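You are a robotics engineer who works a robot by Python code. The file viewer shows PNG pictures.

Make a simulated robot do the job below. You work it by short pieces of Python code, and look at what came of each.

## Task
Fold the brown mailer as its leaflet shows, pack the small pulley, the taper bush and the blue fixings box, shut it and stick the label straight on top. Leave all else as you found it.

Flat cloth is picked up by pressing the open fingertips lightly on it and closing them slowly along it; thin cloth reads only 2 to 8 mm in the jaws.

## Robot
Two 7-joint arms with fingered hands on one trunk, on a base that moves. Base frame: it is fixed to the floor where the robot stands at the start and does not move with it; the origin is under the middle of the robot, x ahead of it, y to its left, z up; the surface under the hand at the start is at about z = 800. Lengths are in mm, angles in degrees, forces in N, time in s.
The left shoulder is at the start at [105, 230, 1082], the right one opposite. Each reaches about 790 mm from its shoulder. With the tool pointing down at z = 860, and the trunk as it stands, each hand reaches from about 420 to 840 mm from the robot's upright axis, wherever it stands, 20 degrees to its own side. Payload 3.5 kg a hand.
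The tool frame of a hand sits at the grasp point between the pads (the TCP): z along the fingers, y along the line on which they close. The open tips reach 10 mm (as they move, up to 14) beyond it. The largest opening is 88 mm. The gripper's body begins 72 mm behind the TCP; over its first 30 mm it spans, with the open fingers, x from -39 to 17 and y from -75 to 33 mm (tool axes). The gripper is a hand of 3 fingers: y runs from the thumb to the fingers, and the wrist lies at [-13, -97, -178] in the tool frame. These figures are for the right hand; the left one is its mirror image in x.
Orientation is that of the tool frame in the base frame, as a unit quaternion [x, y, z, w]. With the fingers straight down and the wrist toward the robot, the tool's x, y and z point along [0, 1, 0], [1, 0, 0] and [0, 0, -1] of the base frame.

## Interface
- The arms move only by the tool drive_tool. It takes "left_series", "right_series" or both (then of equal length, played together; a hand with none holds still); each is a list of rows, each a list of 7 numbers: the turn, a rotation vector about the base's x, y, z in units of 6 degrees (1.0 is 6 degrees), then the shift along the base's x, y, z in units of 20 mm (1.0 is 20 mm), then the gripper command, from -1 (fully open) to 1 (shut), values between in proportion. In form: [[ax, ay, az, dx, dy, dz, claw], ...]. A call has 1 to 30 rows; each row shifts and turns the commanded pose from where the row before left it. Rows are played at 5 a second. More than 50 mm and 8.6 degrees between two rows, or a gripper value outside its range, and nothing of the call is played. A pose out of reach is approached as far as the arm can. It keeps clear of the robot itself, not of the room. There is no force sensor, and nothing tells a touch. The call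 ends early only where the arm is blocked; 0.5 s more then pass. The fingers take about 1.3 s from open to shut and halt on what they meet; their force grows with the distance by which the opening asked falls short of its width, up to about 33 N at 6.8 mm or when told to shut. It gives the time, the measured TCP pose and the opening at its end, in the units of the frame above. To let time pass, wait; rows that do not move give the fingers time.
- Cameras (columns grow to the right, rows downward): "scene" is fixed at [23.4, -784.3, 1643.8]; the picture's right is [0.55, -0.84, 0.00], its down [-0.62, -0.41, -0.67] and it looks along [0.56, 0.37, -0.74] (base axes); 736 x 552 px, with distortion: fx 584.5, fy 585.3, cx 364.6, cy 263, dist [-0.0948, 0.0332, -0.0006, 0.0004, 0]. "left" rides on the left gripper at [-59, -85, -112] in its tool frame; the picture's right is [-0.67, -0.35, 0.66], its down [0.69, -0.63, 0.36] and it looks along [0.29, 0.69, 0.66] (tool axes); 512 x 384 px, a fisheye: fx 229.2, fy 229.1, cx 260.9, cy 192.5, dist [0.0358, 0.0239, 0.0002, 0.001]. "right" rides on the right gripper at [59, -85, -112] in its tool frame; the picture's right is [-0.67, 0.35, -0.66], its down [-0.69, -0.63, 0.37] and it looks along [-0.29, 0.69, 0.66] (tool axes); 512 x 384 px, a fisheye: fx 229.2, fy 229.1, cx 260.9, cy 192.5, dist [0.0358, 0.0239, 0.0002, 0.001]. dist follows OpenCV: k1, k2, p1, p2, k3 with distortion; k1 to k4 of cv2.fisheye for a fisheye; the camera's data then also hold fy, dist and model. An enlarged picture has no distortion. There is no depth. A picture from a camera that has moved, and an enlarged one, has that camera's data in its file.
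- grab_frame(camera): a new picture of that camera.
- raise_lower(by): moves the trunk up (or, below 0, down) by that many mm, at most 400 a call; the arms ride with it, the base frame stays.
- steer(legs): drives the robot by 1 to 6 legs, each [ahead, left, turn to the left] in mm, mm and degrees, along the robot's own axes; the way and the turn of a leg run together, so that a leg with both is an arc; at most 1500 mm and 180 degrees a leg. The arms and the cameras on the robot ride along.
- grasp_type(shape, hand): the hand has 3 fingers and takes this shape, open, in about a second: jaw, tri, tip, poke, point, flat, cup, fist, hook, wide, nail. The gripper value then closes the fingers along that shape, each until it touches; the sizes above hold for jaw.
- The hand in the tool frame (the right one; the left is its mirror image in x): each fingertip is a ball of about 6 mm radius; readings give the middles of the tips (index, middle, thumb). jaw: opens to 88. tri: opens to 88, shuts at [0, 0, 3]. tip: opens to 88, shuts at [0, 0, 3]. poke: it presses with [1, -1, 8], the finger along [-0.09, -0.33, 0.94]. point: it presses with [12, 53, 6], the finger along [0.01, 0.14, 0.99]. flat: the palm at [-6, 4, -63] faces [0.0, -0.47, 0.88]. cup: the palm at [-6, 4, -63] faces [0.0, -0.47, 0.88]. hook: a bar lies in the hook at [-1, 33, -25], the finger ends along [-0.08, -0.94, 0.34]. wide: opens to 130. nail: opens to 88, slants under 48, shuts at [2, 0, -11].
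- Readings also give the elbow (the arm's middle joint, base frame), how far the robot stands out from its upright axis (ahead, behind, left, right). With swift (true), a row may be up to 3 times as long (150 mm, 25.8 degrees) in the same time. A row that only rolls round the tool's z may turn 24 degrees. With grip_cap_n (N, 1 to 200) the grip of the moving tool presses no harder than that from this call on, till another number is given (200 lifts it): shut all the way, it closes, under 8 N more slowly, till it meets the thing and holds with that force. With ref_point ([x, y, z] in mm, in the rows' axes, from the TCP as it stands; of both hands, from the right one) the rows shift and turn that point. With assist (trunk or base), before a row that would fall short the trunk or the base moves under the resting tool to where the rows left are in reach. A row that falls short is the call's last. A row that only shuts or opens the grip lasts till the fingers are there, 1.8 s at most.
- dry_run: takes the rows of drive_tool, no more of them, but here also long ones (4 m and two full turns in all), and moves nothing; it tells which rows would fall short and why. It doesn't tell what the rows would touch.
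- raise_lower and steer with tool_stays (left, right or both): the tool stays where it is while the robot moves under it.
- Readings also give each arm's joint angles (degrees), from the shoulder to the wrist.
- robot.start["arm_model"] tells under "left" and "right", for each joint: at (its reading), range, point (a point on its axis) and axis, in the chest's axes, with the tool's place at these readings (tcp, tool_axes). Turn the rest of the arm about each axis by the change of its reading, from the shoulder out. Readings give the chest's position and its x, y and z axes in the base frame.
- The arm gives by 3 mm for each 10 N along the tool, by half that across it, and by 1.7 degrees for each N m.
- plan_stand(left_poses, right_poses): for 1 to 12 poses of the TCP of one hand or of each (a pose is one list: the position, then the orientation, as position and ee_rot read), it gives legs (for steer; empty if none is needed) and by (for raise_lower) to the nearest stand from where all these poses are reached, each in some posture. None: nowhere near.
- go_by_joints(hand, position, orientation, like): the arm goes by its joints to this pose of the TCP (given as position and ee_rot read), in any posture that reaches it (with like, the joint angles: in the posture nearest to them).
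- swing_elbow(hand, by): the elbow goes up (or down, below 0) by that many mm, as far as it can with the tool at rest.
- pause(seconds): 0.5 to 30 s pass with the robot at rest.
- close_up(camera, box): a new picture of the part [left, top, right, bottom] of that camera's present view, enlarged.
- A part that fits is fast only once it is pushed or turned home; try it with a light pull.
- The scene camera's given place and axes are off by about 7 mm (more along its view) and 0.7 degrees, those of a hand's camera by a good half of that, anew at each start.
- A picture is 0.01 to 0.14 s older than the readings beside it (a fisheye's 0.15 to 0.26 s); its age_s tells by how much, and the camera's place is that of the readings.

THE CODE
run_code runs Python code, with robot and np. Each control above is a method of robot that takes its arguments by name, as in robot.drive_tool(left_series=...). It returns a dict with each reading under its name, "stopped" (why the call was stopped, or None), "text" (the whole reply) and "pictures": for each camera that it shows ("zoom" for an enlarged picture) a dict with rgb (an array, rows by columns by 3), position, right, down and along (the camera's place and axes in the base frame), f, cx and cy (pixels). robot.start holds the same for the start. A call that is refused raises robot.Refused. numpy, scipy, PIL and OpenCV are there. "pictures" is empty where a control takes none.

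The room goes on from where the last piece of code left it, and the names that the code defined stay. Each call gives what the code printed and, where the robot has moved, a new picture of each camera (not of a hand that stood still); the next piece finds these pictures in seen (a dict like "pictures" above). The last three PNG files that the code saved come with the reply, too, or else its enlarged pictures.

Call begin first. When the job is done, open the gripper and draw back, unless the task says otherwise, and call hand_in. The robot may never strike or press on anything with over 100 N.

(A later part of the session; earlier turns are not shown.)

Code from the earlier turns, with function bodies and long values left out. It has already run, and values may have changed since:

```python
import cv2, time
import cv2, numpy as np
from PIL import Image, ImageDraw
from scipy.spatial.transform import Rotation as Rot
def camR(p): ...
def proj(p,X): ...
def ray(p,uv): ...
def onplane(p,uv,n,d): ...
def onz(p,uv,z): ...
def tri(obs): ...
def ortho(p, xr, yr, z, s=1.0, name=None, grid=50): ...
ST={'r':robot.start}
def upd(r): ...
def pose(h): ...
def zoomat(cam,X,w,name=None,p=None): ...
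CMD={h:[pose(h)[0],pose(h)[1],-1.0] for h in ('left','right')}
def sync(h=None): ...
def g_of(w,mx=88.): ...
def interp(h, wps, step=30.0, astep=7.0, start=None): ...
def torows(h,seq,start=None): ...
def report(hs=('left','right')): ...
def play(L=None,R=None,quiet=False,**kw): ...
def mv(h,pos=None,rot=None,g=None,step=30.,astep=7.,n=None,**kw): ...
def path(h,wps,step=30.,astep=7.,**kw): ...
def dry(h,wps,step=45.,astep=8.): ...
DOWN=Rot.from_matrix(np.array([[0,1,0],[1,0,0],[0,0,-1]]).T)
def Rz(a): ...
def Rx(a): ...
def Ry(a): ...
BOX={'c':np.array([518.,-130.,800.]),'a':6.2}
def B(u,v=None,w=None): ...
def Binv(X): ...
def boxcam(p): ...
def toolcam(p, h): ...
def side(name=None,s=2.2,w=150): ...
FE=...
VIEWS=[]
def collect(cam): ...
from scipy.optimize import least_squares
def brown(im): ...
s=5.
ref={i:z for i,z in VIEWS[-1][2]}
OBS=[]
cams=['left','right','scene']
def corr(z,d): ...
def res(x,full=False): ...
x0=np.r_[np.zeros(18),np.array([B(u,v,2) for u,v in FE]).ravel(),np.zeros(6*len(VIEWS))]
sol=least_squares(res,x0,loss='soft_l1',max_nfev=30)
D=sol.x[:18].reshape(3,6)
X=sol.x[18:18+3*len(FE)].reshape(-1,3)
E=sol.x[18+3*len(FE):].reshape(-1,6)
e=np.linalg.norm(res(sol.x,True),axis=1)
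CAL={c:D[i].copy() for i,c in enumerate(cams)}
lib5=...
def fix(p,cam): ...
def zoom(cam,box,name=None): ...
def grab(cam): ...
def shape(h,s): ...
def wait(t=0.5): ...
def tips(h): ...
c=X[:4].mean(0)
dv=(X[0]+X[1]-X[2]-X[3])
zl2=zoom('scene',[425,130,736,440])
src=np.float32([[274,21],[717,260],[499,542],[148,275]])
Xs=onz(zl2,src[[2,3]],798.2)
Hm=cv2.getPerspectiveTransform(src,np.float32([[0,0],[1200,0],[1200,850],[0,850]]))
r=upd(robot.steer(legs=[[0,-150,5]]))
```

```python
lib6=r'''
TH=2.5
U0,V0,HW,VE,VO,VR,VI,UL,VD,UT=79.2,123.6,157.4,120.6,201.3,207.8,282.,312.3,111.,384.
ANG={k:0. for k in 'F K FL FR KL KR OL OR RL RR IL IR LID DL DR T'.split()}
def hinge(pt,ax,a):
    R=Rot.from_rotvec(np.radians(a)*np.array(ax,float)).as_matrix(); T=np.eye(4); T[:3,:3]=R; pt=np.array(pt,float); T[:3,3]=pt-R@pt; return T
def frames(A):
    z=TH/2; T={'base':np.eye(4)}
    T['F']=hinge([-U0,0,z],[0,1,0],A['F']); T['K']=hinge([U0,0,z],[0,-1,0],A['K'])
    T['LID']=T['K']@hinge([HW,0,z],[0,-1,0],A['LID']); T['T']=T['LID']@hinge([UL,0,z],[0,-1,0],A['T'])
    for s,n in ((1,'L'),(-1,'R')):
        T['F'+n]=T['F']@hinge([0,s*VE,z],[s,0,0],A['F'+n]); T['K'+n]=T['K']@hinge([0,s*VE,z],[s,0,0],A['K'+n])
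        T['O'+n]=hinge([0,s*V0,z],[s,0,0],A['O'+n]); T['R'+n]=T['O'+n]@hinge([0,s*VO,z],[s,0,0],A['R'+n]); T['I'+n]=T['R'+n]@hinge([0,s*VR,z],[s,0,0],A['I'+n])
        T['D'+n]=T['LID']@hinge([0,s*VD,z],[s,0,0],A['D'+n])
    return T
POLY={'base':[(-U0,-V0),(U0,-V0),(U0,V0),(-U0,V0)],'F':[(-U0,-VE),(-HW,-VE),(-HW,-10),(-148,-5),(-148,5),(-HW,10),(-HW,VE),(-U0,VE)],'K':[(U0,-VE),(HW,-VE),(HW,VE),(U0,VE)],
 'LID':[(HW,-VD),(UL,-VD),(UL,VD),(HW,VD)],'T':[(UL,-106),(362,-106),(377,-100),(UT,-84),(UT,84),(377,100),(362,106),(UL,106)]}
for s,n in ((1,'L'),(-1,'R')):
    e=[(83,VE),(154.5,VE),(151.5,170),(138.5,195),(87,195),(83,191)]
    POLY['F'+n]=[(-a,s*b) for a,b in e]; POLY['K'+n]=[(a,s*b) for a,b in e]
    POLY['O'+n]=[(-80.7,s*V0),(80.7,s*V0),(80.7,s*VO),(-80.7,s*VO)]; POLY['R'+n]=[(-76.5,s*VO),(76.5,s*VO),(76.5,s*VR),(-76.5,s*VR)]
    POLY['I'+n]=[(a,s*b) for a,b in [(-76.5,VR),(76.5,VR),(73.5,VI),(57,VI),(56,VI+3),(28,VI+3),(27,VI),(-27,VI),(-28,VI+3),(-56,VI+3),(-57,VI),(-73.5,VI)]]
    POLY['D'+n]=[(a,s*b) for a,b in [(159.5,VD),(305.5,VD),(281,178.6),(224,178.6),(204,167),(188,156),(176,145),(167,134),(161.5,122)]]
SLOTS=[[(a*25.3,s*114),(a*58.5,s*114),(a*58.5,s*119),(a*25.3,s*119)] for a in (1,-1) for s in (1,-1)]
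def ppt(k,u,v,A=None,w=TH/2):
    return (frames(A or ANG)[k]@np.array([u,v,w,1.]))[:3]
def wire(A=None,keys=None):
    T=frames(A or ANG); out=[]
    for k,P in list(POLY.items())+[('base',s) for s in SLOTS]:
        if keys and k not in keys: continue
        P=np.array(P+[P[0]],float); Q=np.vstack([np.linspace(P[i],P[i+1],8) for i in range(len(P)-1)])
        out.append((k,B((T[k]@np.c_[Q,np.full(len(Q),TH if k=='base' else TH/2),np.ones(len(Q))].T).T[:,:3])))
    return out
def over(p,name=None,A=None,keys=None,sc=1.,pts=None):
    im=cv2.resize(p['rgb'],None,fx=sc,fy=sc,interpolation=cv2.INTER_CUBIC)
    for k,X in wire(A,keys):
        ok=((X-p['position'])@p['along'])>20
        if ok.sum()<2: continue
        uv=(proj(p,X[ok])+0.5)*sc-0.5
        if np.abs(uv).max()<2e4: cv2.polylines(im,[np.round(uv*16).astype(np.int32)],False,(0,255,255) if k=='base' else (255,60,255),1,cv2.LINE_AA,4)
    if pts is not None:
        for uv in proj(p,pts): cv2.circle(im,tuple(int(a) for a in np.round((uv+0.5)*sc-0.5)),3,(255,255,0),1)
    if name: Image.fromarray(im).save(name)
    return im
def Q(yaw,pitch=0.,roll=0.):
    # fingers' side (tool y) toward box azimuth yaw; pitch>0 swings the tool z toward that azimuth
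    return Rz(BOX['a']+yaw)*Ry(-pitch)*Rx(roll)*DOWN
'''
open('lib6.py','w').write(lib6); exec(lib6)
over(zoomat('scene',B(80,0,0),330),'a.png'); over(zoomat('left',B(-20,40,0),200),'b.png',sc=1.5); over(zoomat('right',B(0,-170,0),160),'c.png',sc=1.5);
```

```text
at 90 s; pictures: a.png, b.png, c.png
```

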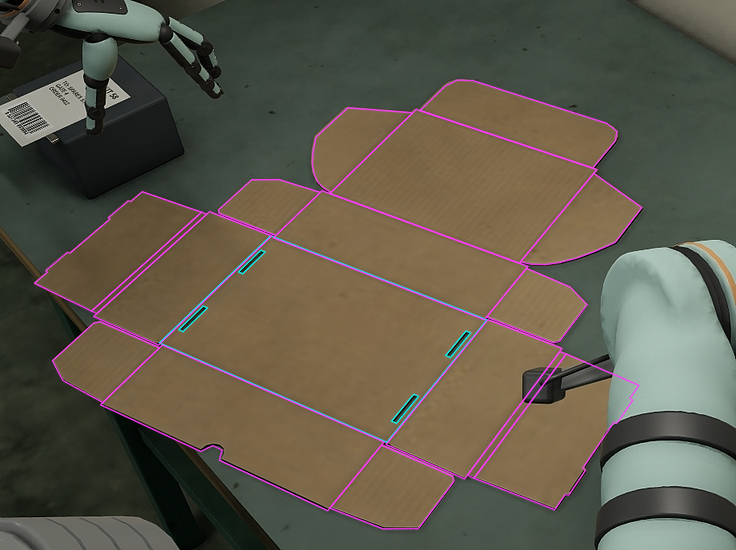

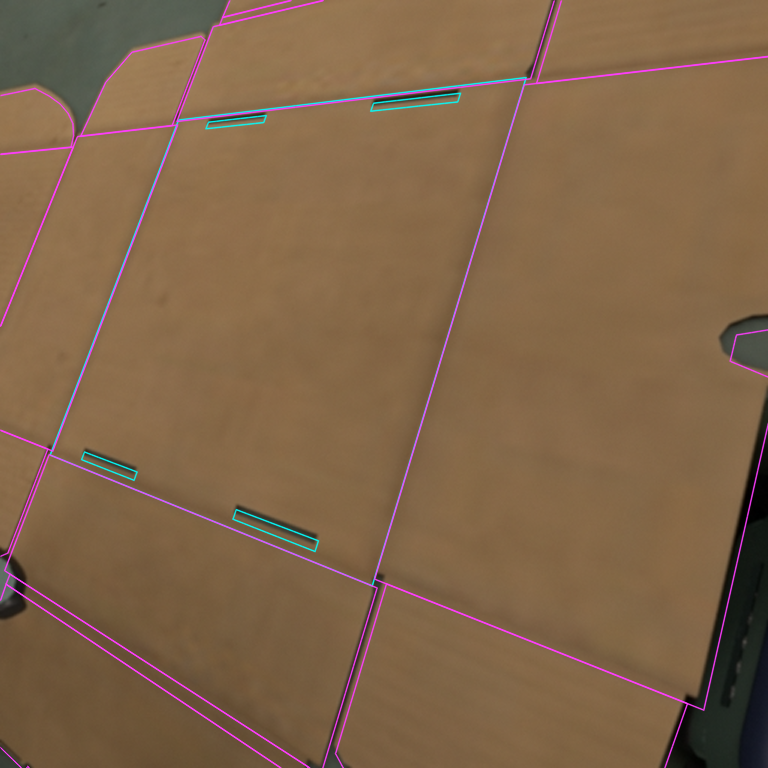

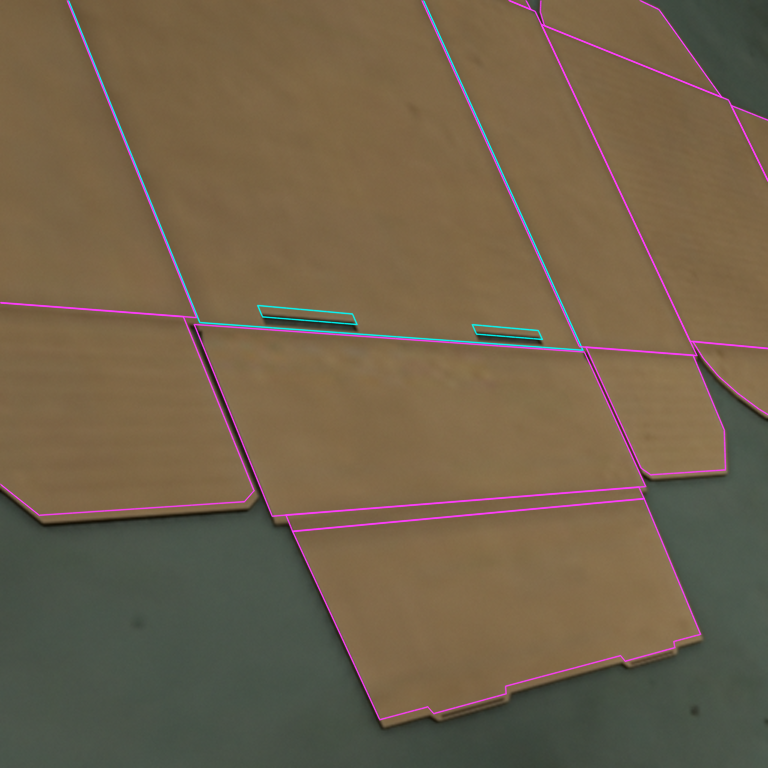

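```python
ref={i:fix(z,'scene') for i,z in VIEWS[-1][2]}
def offs(z,i,s=5.):
    u,v=Binv(X[i])[:2]
    T=brown(ortho(boxcam(ref[i]),(u-21,u+21),(v-21,v+21),TH,s,grid=0)); I=brown(ortho(boxcam(z),(u-36,u+36),(v-36,v+36),TH,s,grid=0))
    m=cv2.matchTemplate(I,T,cv2.TM_CCOEFF_NORMED); _,sc,_,(c,r)=cv2.minMaxLoc(m); return u,v,15-r/s,15-c/s,sc
rows=[]
for cam,ids in (('left',[0,1,2,3,4,6,12,7]),('right',[2,3,5,8,10,11,14])):
    p=grab(cam)
    for i in ids:
        o=offs(zoomat(cam,X[i],70,p=p),i); print(cam,i,np.round(o,2))
        if o[4]>0.85: rows.append(o)
rows=np.array(rows); A=np.vstack([np.c_[np.ones(len(rows)),np.zeros(len(rows)),-rows[:,1]],np.c_[np.zeros(len(rows)),np.ones(len(rows)),rows[:,0]]])
d=np.linalg.lstsq(A,np.r_[rows[:,2],rows[:,3]],rcond=None)[0]; print(d[:2],np.degrees(d[2]))
Image.fromarray(np.zeros((8,8,3),np.uint8)).save('a.png')
```

```text
left 0 [ 41.66 116.91   0.8   -1.8    0.93]
left 1 [-41.66 116.21   1.    -1.6    0.93]
left 2 [  41.55 -116.17    0.6    -1.2     0.97]
left 3 [ -41.55 -116.95    0.8    -1.2     0.97]
left 4 [-150.51   -1.57    0.8    -1.8     0.99]
left 6 [-137.67  193.68    1.     -1.4     1.  ]
left 12 [-73.11 281.54   1.2   -1.2    0.93]
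left 7 [137.49 196.22   7.4  -14.2    0.93]
right 2 [  41.55 -116.17   -0.2    -2.6     0.99]
right 3 [ -41.55 -116.95   -0.2    -2.4     0.99]
right 5 [-136.94 -195.72    0.     -2.6     1.  ]
right 8 [ 137.11 -193.36   -0.6    -2.8     1.  ]
right 10 [  73.04 -279.9    -0.4    -2.4     1.  ]
right 11 [ -78.12 -281.36   -5.4    -2.2     0.96]
right 14 [ 278.3  -176.37   -0.8    -2.8     1.  ]
[ 0.83 -2.78] -0.5396695541299573
at 90 s; pictures: a.png
```

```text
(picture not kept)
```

```python
sh=Rz(BOX['a']).apply([0.3,-2.0,0]); BOX['c']=BOX['c']+sh
SC={'t':sh.copy(),'a':0.}
_fix=fix
def fix(p,cam):
    if p.get('fixed'): return p
    q=_fix(p,cam)
    if cam=='scene':
        c0=np.array([518.,-126.,0]); R=Rz(SC['a']); q['position']=c0+R.apply(q['position']-c0)+SC['t']
        for k in ('right','down','along'): q[k]=R.apply(q[k])
    return q
mv('right',g=0.,n=1,quiet=True); mv('right',g=-1.,n=1,quiet=True)
print(dry('right',[(B(20,-40,60),Q(65)),(B(20,-40,5),Q(65))]))
mv('right',B(20,-40,60),Q(65))
for w in (25,18,15,13,12,11,10,9,8,7):
    mv('right',B(20,-40,w),quiet=True,step=15); P,R=pose('right'); print(w,np.round(Binv(P),1),np.round(Binv(tips('right'))[:,2],1),ST['r']['right_fingertips'])
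```

```text
every row is in reach
right fingertips at the last pose, as now bent (base frame): [[554.0, -118.0, 801.0], [568.0, -121.0, 801.0], [525.0, -212.0, 803.0]]
right pos [ 541.1 -164.2  859.3] err [-1.1  1.5  1.1] rot err [-0.1  0.1 -0.2] w 82.1 j [ 115   57 -109  104  113  -28    4] elb [ 397 -488 1174]
25 [ 19.7 -39.   26.7] [24.  23.6 25.8] [[4.5, 46.4, 2.6], [-8.8, 49.6, 3.0], [0.2, -50.2, 1.0]]
18 [ 19.8 -37.8  18.6] [15.8 15.4 17.8] [[4.5, 46.4, 2.6], [-8.8, 49.6, 3.0], [0.2, -50.2, 1.0]]
15 [ 20.9 -38.4  16.6] [13.9 13.5 15.7] [[4.5, 46.4, 2.6], [-8.8, 49.6, 3.0], [0.2, -50.2, 1.0]]
13 [ 19.8 -38.7  15.2] [12.5 12.1 14.3] [[4.5, 46.4, 2.6], [-8.8, 49.6, 3.0], [0.2, -50.2, 1.0]]
12 [ 19.8 -38.7  15.1] [12.5 12.1 14.1] [[4.5, 46.4, 2.6], [-8.8, 49.6, 3.0], [0.2, -50.2, 1.0]]
11 [ 20.  -38.9  14.8] [12.5 12.1 13.5] [[4.5, 46.4, 2.6], [-8.8, 49.6, 3.0], [0.2, -50.2, 1.0]]
10 [ 20.8 -38.4  13.8] [11.6 11.2 12.4] [[4.5, 46.4, 2.6], [-8.8, 49.6, 3.0], [0.2, -50.2, 1.0]]
9 [ 20.8 -38.5  13.4] [11.4 11.  11.8] [[4.5, 46.4, 2.6], [-8.8, 49.6, 3.0], [0.2, -50.2, 1.0]]
8 [ 18.  -38.3  13.1] [10.6 11.5 11.4] [[5.2, 47.8, 3.2], [-10.2, 50.3, 2.4], [0.2, -50.2, 1.0]]
7 [ 18.2 -38.4  12.9] [10.6 11.5 11. ] [[5.2, 47.8, 3.2], [-10.2, 50.3, 2.4], [0.2, -50.2, 1.0]]
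at 107 s; pictures: scene, right
```

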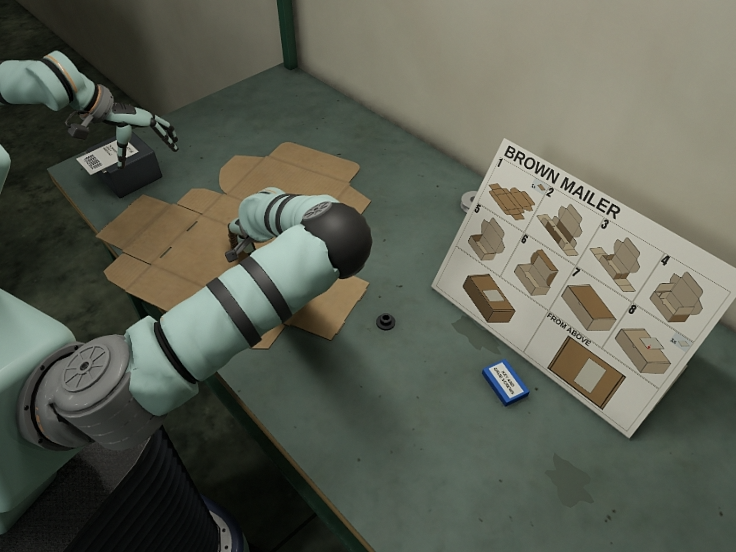

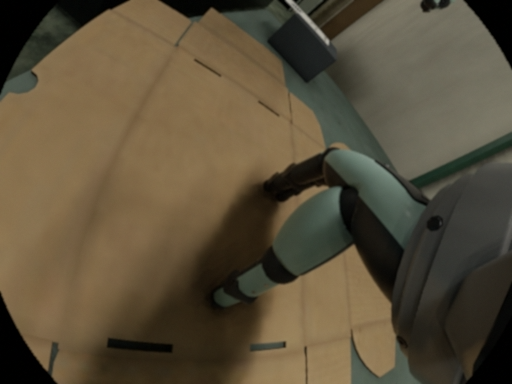

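```python
def tipview(cam,h,idx,w=40,r=6.):
    T=tips(h); z=zoomat(cam,T[idx].mean(0),w); im=z['rgb'].copy()
    im=np.clip(im.astype(float)*1.8,0,255).astype(np.uint8)
    for i in idx:
        v=T[i]-z['position']; v/=np.linalg.norm(v); a=np.cross(v,[0,0,1.]); a/=np.linalg.norm(a); b=np.cross(v,a)
        t=np.linspace(0,2*np.pi,40); uv=proj(z,T[i]+r*(np.outer(np.cos(t),a)+np.outer(np.sin(t),b)))
        cv2.polylines(im,[np.round(uv).astype(np.int32)],True,(255,255,0),1,cv2.LINE_AA)
    return cv2.resize(im,(400,400)) if im.shape[0]==im.shape[1] else cv2.resize(im,(533,400))[:,66:466]
ims=[tipview('right','right',[0,1]),tipview('right','right',[2]),tipview('left','left',[0,1]),tipview('left','left',[2]),tipview('left','right',[0,1]),tipview('scene','left',[0,1])]
Image.fromarray(np.vstack([np.hstack(ims[:3]),np.hstack(ims[3:])])).save('a.png')
```

```text
at 108 s; pictures: a.png
```

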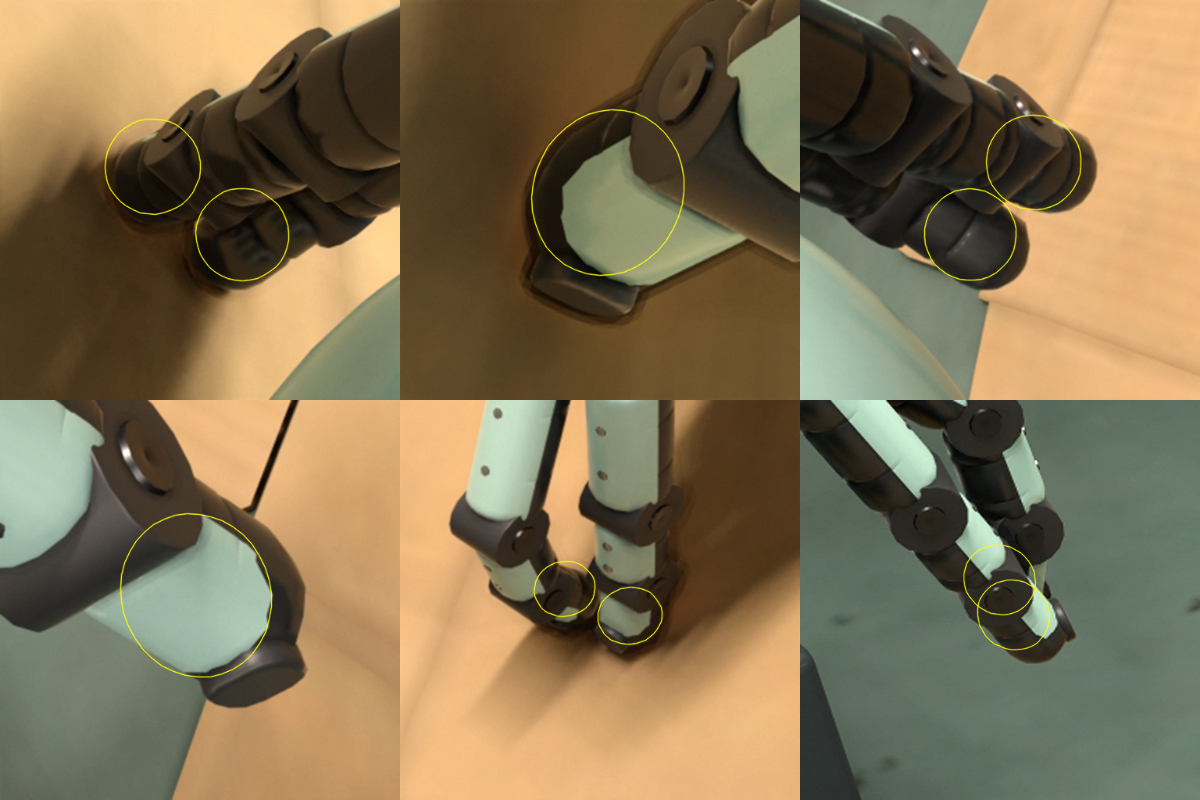

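```python
CAL['left'][:3]-=2.3*np.array([0.66,0.36,0.66]); CAL['right'][:3]-=2.3*np.array([-0.66,0.37,0.66]); SC['t'][2]=2.3
BOX['c'][2]=800.4
mv('right',B(20,-40,8.5))
def at(pt,R,tip):
    # TCP position that puts the tool point 'tip' at box point pt
    return B(np.array(pt,float))-R.apply(np.array(tip,float))
TN=np.array([0,-29.6,-11.1])
for yaw in (0,-20,-40,-60):
  for pit in (15,25):
    R=Q(yaw,pit); print(yaw,pit,dry('left',[(at([-175,100,60],R,TN),R),(at([-170,100,-9],R,TN),R),(at([-145,100,-9],R,TN),R),(at([-130,100,50],R,TN),R),(at([-45,100,60],R,TN),R)]).split('\nleft fingertips')[0])
```

```text
right pos [ 541.8 -164.3  811.4] err [-0.4  1.4  2.5] rot err [ 0.8 -0.4 -0.2] w 87.4 j [ 111   55 -110  103  105  -23    6] elb [ 403 -485 1140]
0 15 left hand would fall short: row 3, 4, 5 (row 3: joint 4 at its end (1 is at the shoulder); short by 8.0 mm and 1.0 degrees; another posture of the arm reaches the last pose; with assist the robot looks for a place from which the rows are in reach)
0 25 left hand would fall short: row 3, 4, 5 (row 3: joint 4 at its end (1 is at the shoulder); short by 28.0 mm and 5.0 degrees; another posture of the arm reaches the last pose; with assist the robot looks for a place from which the rows are in reach)
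-20 15 left hand would fall short: row 3, 4, 5 (row 3: joint 4 at its end (1 is at the shoulder); short by 8.0 mm and 1.0 degrees; another posture of the arm reaches the last pose; with assist the robot looks for a place from which the rows are in reach)
-20 25 left hand would fall short: row 3, 4, 5 (row 3: joint 4 at its end (1 is at the shoulder); short by 26.0 mm and 3.0 degrees; another posture of the arm reaches the last pose; with assist the robot looks for a place from which the rows are in reach)
-40 15 left hand would fall short: row 4, 5 (row 4: joint 4 at its end (1 is at the shoulder); short by 44.0 mm and 3.0 degrees; another posture of the arm reaches the last pose; with assist the robot looks for a place from which the rows are in reach)
-40 25 left hand would fall short: row 3, 4, 5 (row 3: joint 4 at its end (1 is at the shoulder); short by 17.0 mm and 2.0 degrees; another posture of the arm reaches the last pose; with assist the robot looks for a place from which the rows are in reach)
-60 15 left hand would fall short: row 5, 6 (row 5: joint 4, 6 at its end (1 is at the shoulder); short by 22.0 mm and 3.0 degrees; another posture of the arm reaches the last pose; with assist the robot looks for a place from which the rows are in reach)
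-60 25 left hand would fall short: row 4, 5, 6 (row 4: joint 4 at its end (1 is at the shoulder); short by 8.0 mm and 1.0 degrees; another posture of the arm reaches the last pose; with assist the robot looks for a place from which the rows are in reach)
at 108 s; pictures: scene, right
```

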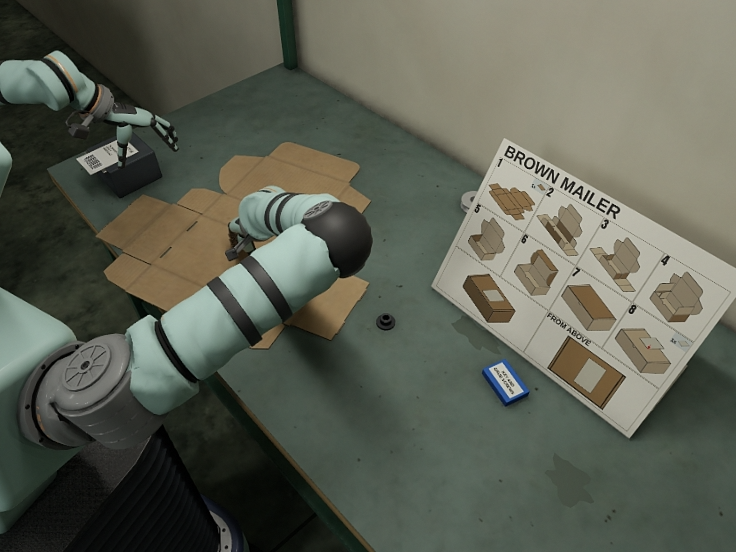

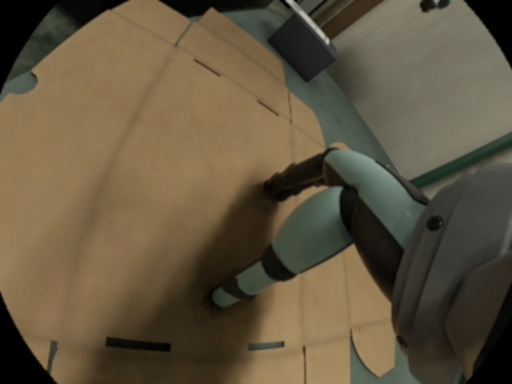

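```python
mv('right',B(20,-40,150),quiet=True)
r=upd(robot.steer(legs=[[-110,0,0]])); print(r['stopped'],r['robot x, y, heading']); sync()
mv('left',B(0,150,130),Q(-45),quiet=True); mv('right',B(0,-170,130),Q(45),quiet=True); wait(0.6)
SLC=[(41.6,116.55),(-41.6,116.55),(41.6,-116.55),(-41.6,-116.55)]
def slotoff(z,i,s=5.,rng=14):
    u,v=SLC[i]; T=np.ones((int(46*s),int(16*s)),np.float32); T[int(6.3*s):int(39.7*s),int(5.5*s):int(10.5*s)]=0
    I=brown(ortho(boxcam(z),(u-23-rng,u+23+rng),(v-8-rng,v+8+rng),TH,s,grid=0))
    m=cv2.matchTemplate(I,T,cv2.TM_CCOEFF_NORMED); _,sc,_,(c,r)=cv2.minMaxLoc(m); return u,v,rng-r/s,rng-c/s,sc
def rigid(rows):
    rows=np.array(rows); n=len(rows); A=np.vstack([np.c_[np.ones(n),np.zeros(n),-rows[:,1]],np.c_[np.zeros(n),np.ones(n),rows[:,0]],[0,0,5.]])
    d=np.linalg.lstsq(A,np.r_[rows[:,2],rows[:,3],0],rcond=None)[0]; return np.array([d[0],d[1],np.degrees(d[2])])
def slots(cam,ids=(0,1,2,3),rng=14):
    p=grab(cam); H,W=p['rgb'].shape[:2]; rows=[]
    for i in ids:
        Xs=B(*SLC[i],TH); uv=proj(p,Xs)[0]
        if not(10<uv[0]<W-10 and 10<uv[1]<H-10): continue
        w=np.clip((70+2*rng)*p['f']/np.linalg.norm(Xs-p['position']),50,170)
        o=slotoff(zoomat(cam,Xs,w,p=p),i,rng=rng); print(cam,i,np.round(o[2:],2))
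        if o[4]>0.8: rows.append(o)
    return rows
def shiftbox(d): BOX['c']=B(d[0],d[1],0); BOX['a']+=d[2]
rl=slots('left'); rr=slots('right'); rs=slots('scene'); print(rigid(rl),rigid(rr),rigid(rs) if rs else None)
Image.fromarray(np.zeros((8,8,3),np.uint8)).save('a.png')
```

```text
None [-101.5, -152.3, 4.8]
left 0 [-1.2   0.2   0.95]
left 1 [-1.8   0.2   0.94]
left 2 [-1.2  -0.2   0.89]
left 3 [-1.8 -0.6  0.9]
right 0 [0.   0.4  0.85]
right 1 [-0.2   0.2   0.84]
right 2 [0.   0.   0.96]
right 3 [-0.8   0.2   0.95]
scene 0 [-0.4  -0.8   0.89]
scene 1 [-1.   -0.8   0.88]
scene 2 [ 0.   -1.4   0.36]
scene 3 [-0.6  -1.4   0.96]
[-1.5  -0.1   0.02] [-0.25  0.2  -0.07] [-0.64 -0.99  0.05]
at 120 s; pictures: scene, right, left, a.png
```

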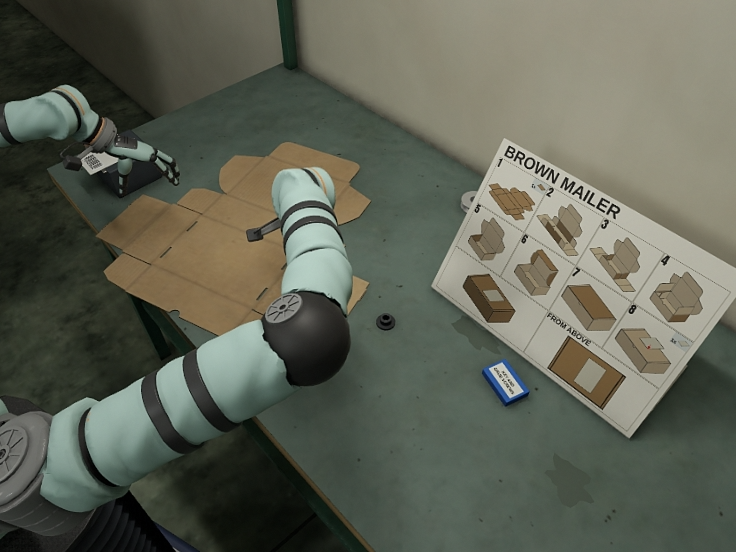

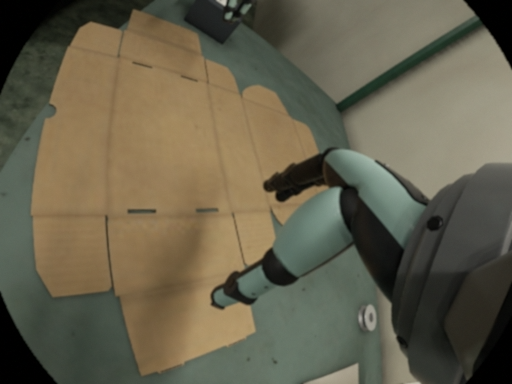

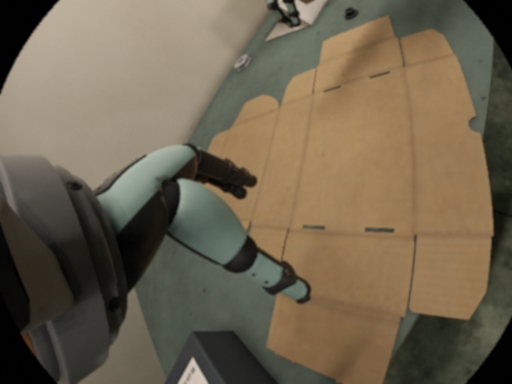

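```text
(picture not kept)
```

```python
shiftbox([-0.9,0,0]); SC['t']+=Rz(BOX['a']).apply([-0.25,1.0,0])
path('right',[(B(20,-40,40),Q(65))],quiet=True); mv('right',B(20,-40,8.5),step=12)
shape('left','nail'); mv('left',g=g_of(48),n=1,quiet=True)
R=Q(-15,22)
print(dry('left',[(at([-175,100,60],R,TN),R),(at([-170,100,-9],R,TN),R),(at([-145,100,-9],R,TN),R),(at([-130,100,50],R,TN),R),(at([-45,100,60],R,TN),R)]))
path('left',[(at([-178,100,70],R,TN),R)],quiet=True); mv('left',at([-178,100,20],R,TN),step=15); print(Binv(tips('left')),ST['r']['left_fingertips'])
p=grab('left'); ortho(boxcam(p),(-220,-60),(0,220),0,3,'a.png',20);
```

```text
right pos [ 540.1 -164.9  809.9] err [-1.2  0.9  1. ] rot err [ 0.7 -0.5 -0.3] w 80.2 j [100  45 -93  72 130 -43 -20] elb [ 317 -458 1074]
every row is in reach
left fingertips at the last pose, as now bent (base frame): [[516.0, -42.0, 884.0], [477.0, -28.0, 898.0], [461.0, -32.0, 861.0]]
left pos [360.8 -48.8 823.4] err [-1.6  1.2  2.2] rot err [ 0.2 -0.3  0.2] w 47.7 j [  71   54  -75  138   38 -103  121] elb [202 278 971]
[[-126.48   87.53   44.89]
 [-164.09  104.06   58.56]
 [-180.56  101.03   21.87]] [[0.4, 29.7, -11.5], [6.8, -2.7, -39.5], [-0.5, -30.6, -11.3]]
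at 132 s; pictures: scene, right, left, a.png
```

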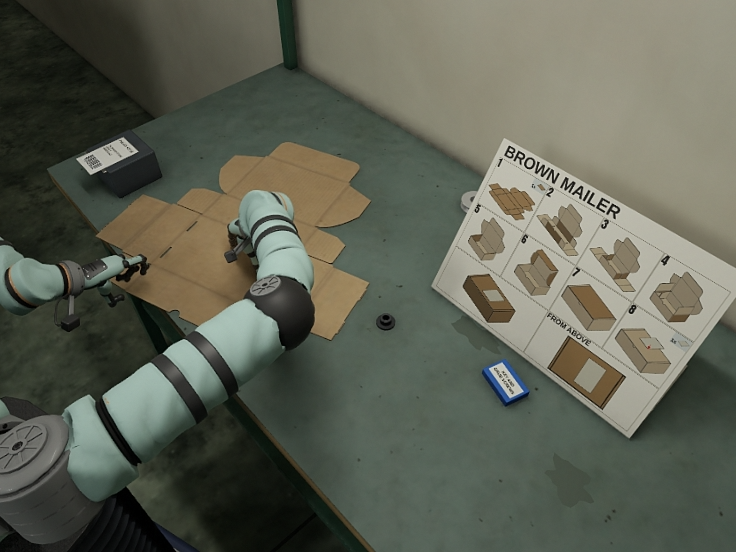

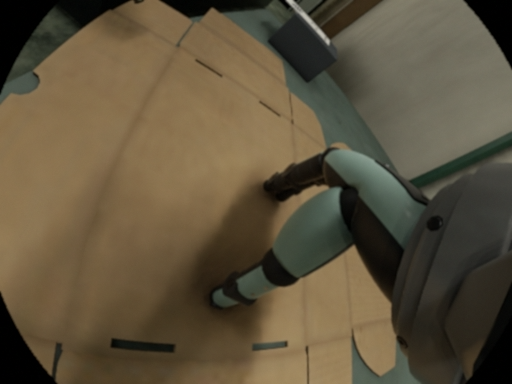

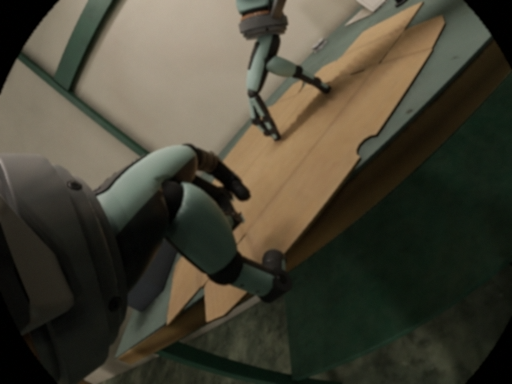

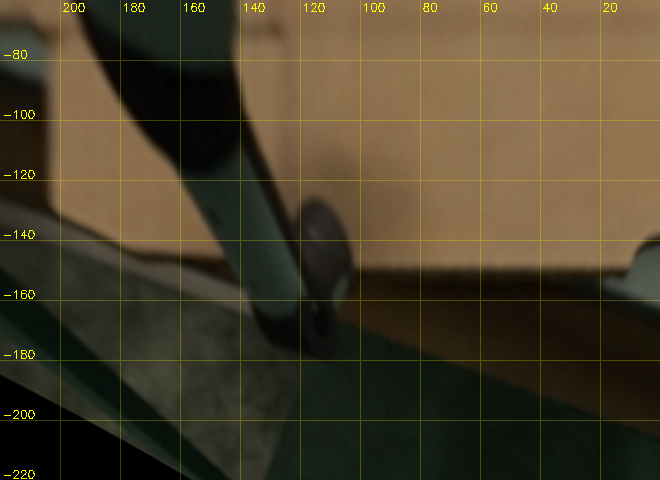

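```python
def arcF(th,r=68,v=100,off=7.5):
    t=np.radians(th); return [-U0-r*np.cos(t)-off*np.sin(t), v, TH/2+r*np.sin(t)-off*np.cos(t)]
R=Q(-15,22)
path('left',[(at([-176,102,-10],R,TN),R),(at([-146,102,-10],R,TN),R)],step=10)
path('left',[(at(arcF(t,v=102),R,TN),R) for t in range(0,51,5)])
ANG['F']=50
over(grab('right'),'a.png',sc=1.6,keys=['base','F','FL','FR']);
```

```text
left pos [392.5 -44.  792. ] err [-1.5  1.   0.8] rot err [ 0.2 -0.3  0.2] w 47.7 j [ 71  54 -78 130  30 -91 117] elb [202 274 971]
left pos [410.7 -42.1 851.1] err [-0.6  1.3  1.4] rot err [ 0.  -0.4  0.1] w 47.0 j [ 78  57 -73 132  42 -92 114] elb [ 212  279 1009]
at 139 s; pictures: scene, right, left, a.png
```

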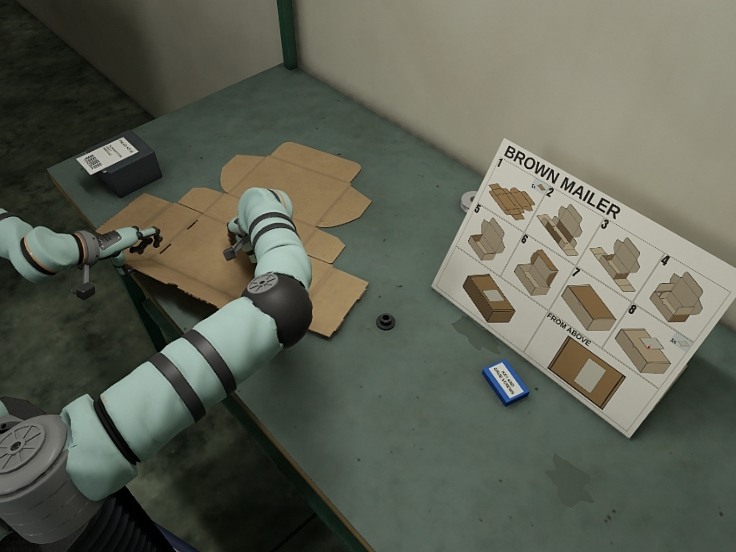

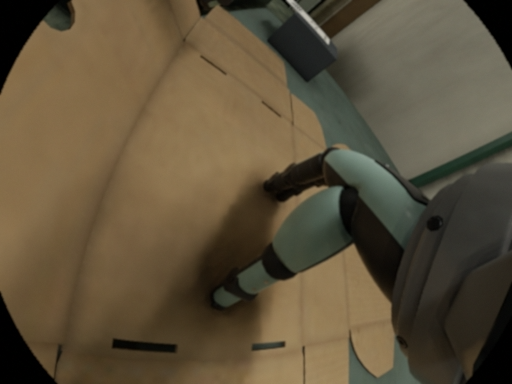

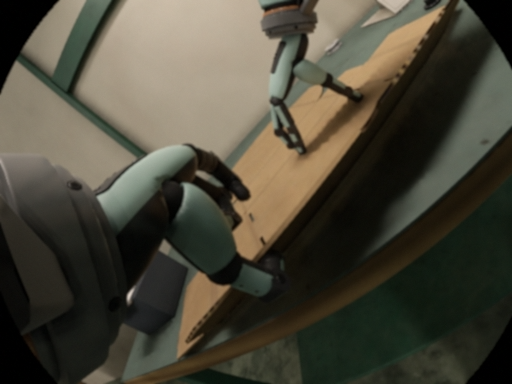

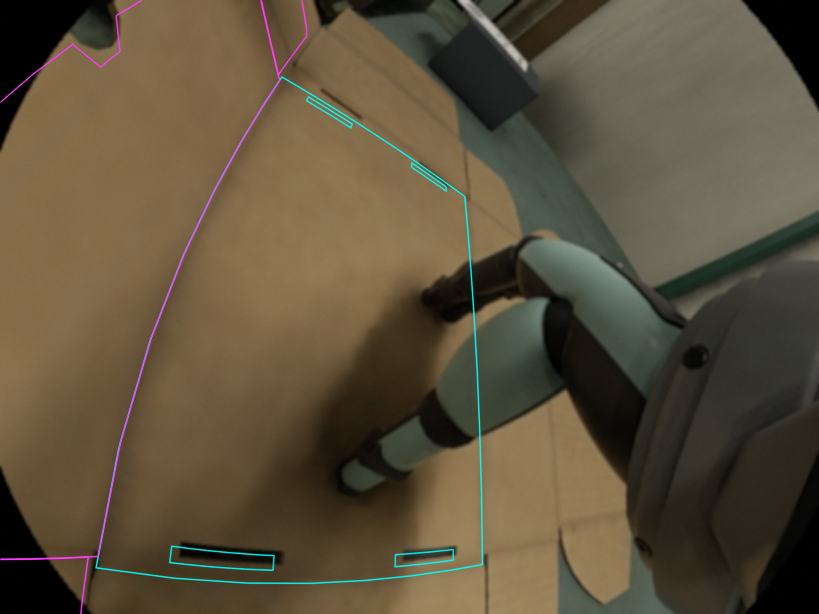

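```python
wait(0.5); report(); print(Binv(tips('right')),Binv(tips('left')))
over(zoomat('scene',B(-40,100,20),170),'a.png'); z=zoomat('left',B(-80,20,20),240,'b.png'); over(zoomat('right',B(-60,100,20),130),'c.png',sc=1.4);
```

```text
left pos [411.1 -41.9 851. ] err [-0.2  1.5  1.3] rot err [-0.  -0.5 -0.1] w 46.8 j [ 78  57 -73 132  42 -92 114] elb [ 212  279 1009]
right pos [ 540.7 -163.5  813.1] err [-0.6  2.3  4.2] rot err [ 0.3 -0.3 -0.6] w 86.5 j [100  44 -93  71 130 -44 -20] elb [ 320 -451 1077]
[[ 35.58   7.71   9.8 ]
 [ 50.91   3.81   9.57]
 [ -1.37 -83.15  11.17]] [[ -75.85   89.77   72.59]
 [-113.45  106.5    86.06]
 [-128.34  104.21   49.06]]
at 139 s; pictures: scene, a.png, b.png, c.png
```

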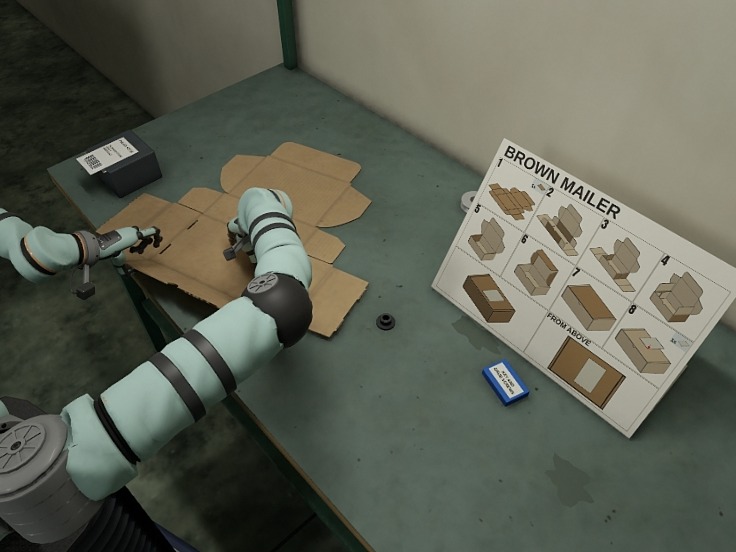

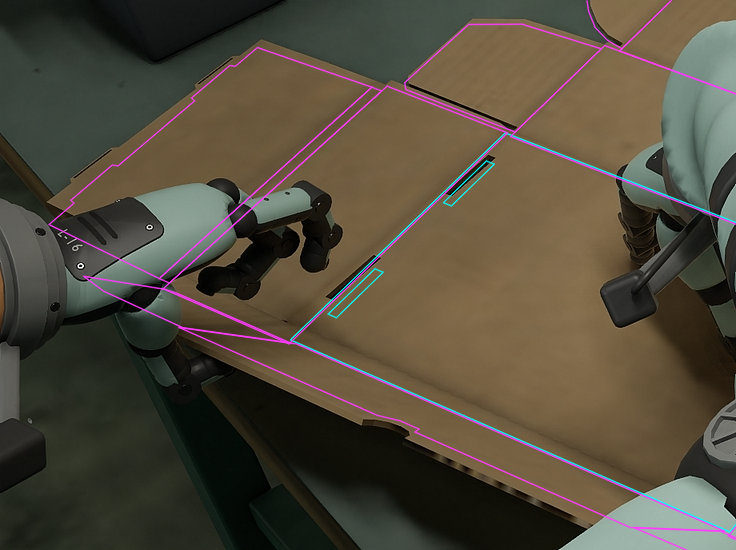

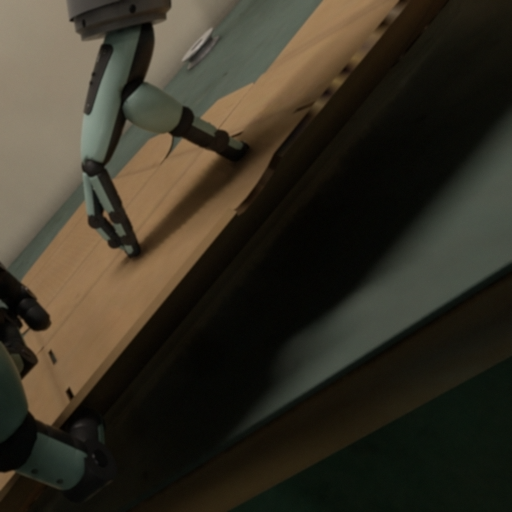

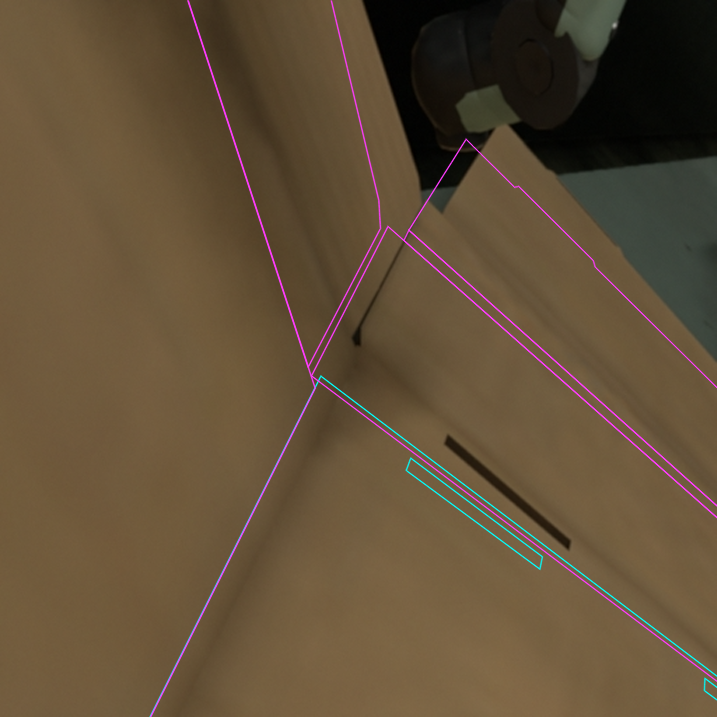

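```python
mv('right',B(20,-40,4.5))
R=Q(-15,22)
path('left',[(at(arcF(t,v=102),R,TN),R) for t in range(55,101,5)])
ANG['F']=100; report()
over(zoomat('scene',B(-40,60,20),220),'a.png'); over(grab('left'),'b.png',sc=1.6,keys=['base','F','FL','FR']);
```

```text
right pos [ 540.1 -162.4  811.9] err [-1.2  3.4  7. ] rot err [ 0.6 -0.6 -0.6] w 87.3 j [100  44 -93  71 130 -43 -20] elb [ 317 -455 1077]
left pos [462.5 -39.  871.9] err [-2.5 -0.5  1.2] rot err [ 0.1 -0.4 -0. ] w 47.4 j [ 83  57 -71 121  45 -82 106] elb [ 220  273 1029]
left pos [462.5 -39.  871.9] err [-2.5 -0.5  1.2] rot err [ 0.1 -0.4 -0. ] w 47.4 j [ 83  57 -71 121  45 -82 106] elb [ 220  273 1029]
right pos [ 541.5 -164.4  810.8] err [0.2 1.4 5.9] rot err [ 1.  -0.8 -0.7] w 79.1 j [100  45 -93  71 130 -42 -20] elb [ 320 -455 1073]
at 143 s; pictures: scene, right, left, a.png, b.png
```

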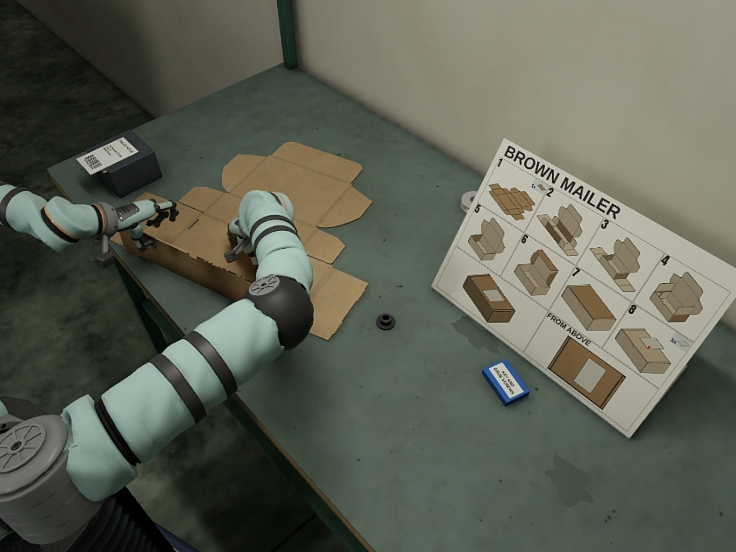

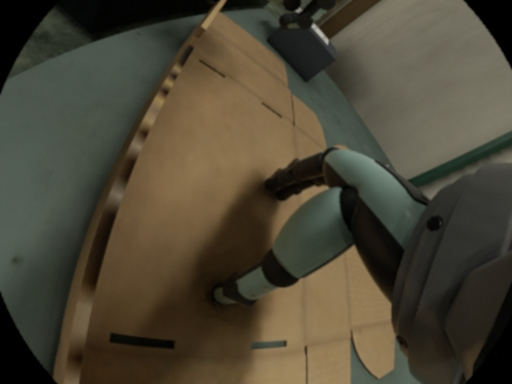

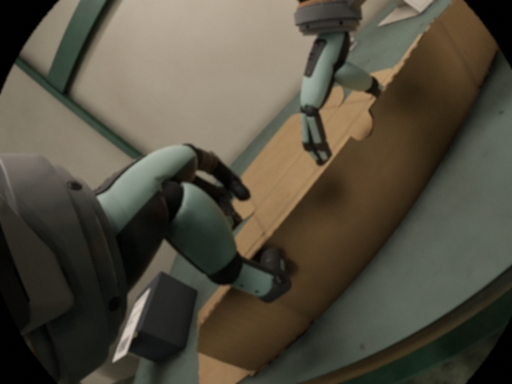

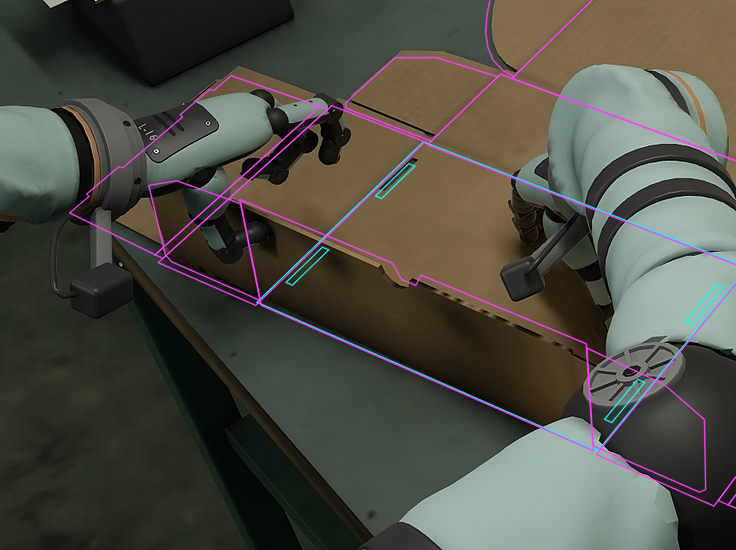

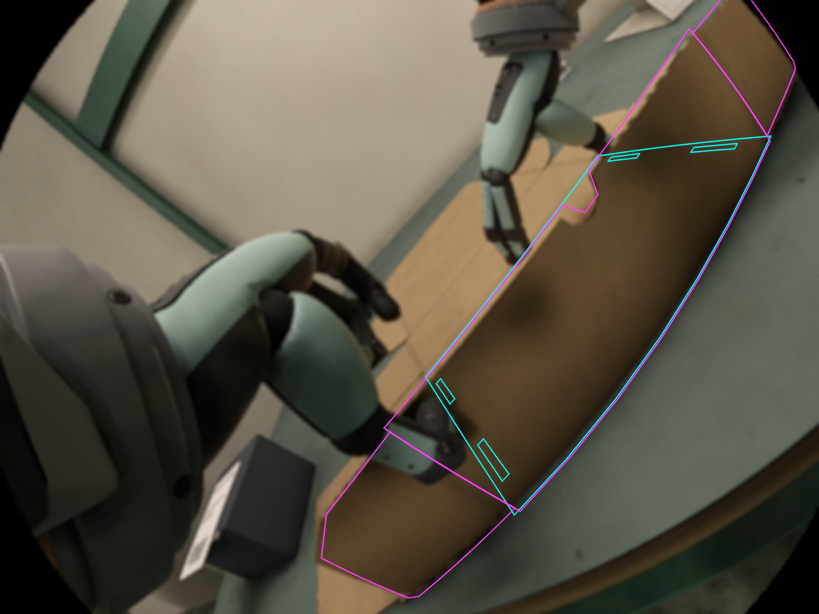

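```python
lib7=r'''
def edgepts(keys,A=None,step=4.):
    T=frames(A or ANG); P0=[];P1=[]
    for k in keys:
        polys=SLOTS if k=='slots' else [POLY[k]]; M=T['base' if k=='slots' else k]
        for P in polys:
            P=np.array(P+[P[0]],float)
            for i in range(len(P)-1):
                L=np.linalg.norm(P[i+1]-P[i]); n=max(1,int(L/step)); t=(np.arange(n)+.5)/n; Qp=P[i]+np.outer(t,P[i+1]-P[i]); d=(P[i+1]-P[i])/L
                for arr,q in ((P0,Qp),(P1,Qp+d)): arr.append((M@np.c_[q,np.full(n,TH if k=='slots' else TH/2),np.ones(n)].T).T[:,:3])
    return B(np.vstack(P0)),B(np.vstack(P1))
def grad(p):
    if 'gx' not in p:
        f=cv2.GaussianBlur(np.log(p['rgb'].astype(np.float32)+12),(0,0),1.6 if p['rgb'].shape[0]>400 else 1.0)
        p['gx']=cv2.Sobel(f,cv2.CV_32F,1,0,ksize=3)/8; p['gy']=cv2.Sobel(f,cv2.CV_32F,0,1,ksize=3)/8
    return p['gx'],p['gy']
def escore(pics,keys,A=None):
    X0,X1=edgepts(keys,A); s=0
    for p in pics:
        gx,gy=grad(p); a=proj(p,X0); t=proj(p,X1)-a; L=np.linalg.norm(t,axis=1); t/=np.maximum(L,1e-9)[:,None]
        ok=(((X0-p['position'])@p['along'])>20)
        mx=a[:,0].astype(np.float32)[None]; my=a[:,1].astype(np.float32)[None]
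        GX=cv2.remap(gx,mx,my,cv2.INTER_LINEAR)[0]; GY=cv2.remap(gy,mx,my,cv2.INTER_LINEAR)[0]
        gn=np.linalg.norm(GX*(-t[:,1:2])+GY*t[:,0:1],axis=1); gt=np.linalg.norm(GX*t[:,0:1]+GY*t[:,1:2],axis=1)
        s+=(np.tanh(np.maximum(gn-2*gt,0)/0.06)*ok).sum()
    return s
def fitang(pics,k,lo,hi,keys=None,step=0.5,quiet=False):
    a=np.arange(lo,hi+1e-6,step); sc=np.array([escore(pics,keys or [k],{**ANG,k:x}) for x in a]); ANG[k]=float(a[sc.argmax()])
    if not quiet: print(k,ANG[k],'score',round(sc.max(),1),'median',round(np.median(sc),1))
    return ANG[k]
def fitpose(pics,keys,rng=6,quiet=False):
    from scipy.optimize import minimize
    c0=BOX['c'].copy(); a0=BOX['a']
    def f(d):
        BOX['c']=c0+Rz(a0).apply([d[0],d[1],0]); BOX['a']=a0+d[2]/3.; return -escore(pics,keys)
    g=np.arange(-rng,rng+.1,1.5 if rng<=6 else 2.5)
    c=sorted([(f((x,y,t)),x,y,t) for x in g for y in g for t in g])[:4]
    best=min([minimize(f,np.array(k[1:]),method='Nelder-Mead',options={'xatol':.05,'fatol':.05,'initial_simplex':np.array(k[1:])+np.vstack([np.zeros(3),np.eye(3)*.8])}) for k in c],key=lambda r:r.fun)
    f(best.x)
    if not quiet: print('box moved',np.round([best.x[0],best.x[1],best.x[2]/3],2),'score',round(-best.fun,1),BOX)
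'''
open('lib7.py','w').write(lib7); exec(lib7)
R=Q(-15,22)
path('left',[(at(arcF(t,v=102),R,TN),R) for t in range(90,39,-10)]); wait(1)
zs=zoomat('scene',B(60,20,20),300); pl=grab('left'); pr=grab('right')
t0=time.time(); fitpose([zs],['slots','IL','IR','KL','KR','DL','DR','T']); print(time.time()-t0)
fitang([zs,pl,pr],'F',30,100,['F','FL','FR'])
over(zs,'a.png'); over(pl,'b.png',sc=1.6,keys=['base','F','FL','FR']);
```

```text
left pos [401.5 -43.3 841.1] err [-2.4  0.8  0.7] rot err [ 0.1 -0.4 -0. ] w 47.2 j [ 77  56 -74 132  41 -93 115] elb [211 278 999]
box moved [ 5.12  5.08 -1.18] score 451.9 {'c': array([ 522.31, -122.27,  800.4 ]), 'a': np.float64(4.11259850977853)}
5.439572095870972
F 52.0 score 265.9 median 137.3
at 149 s; pictures: scene, left, a.png, b.png
```

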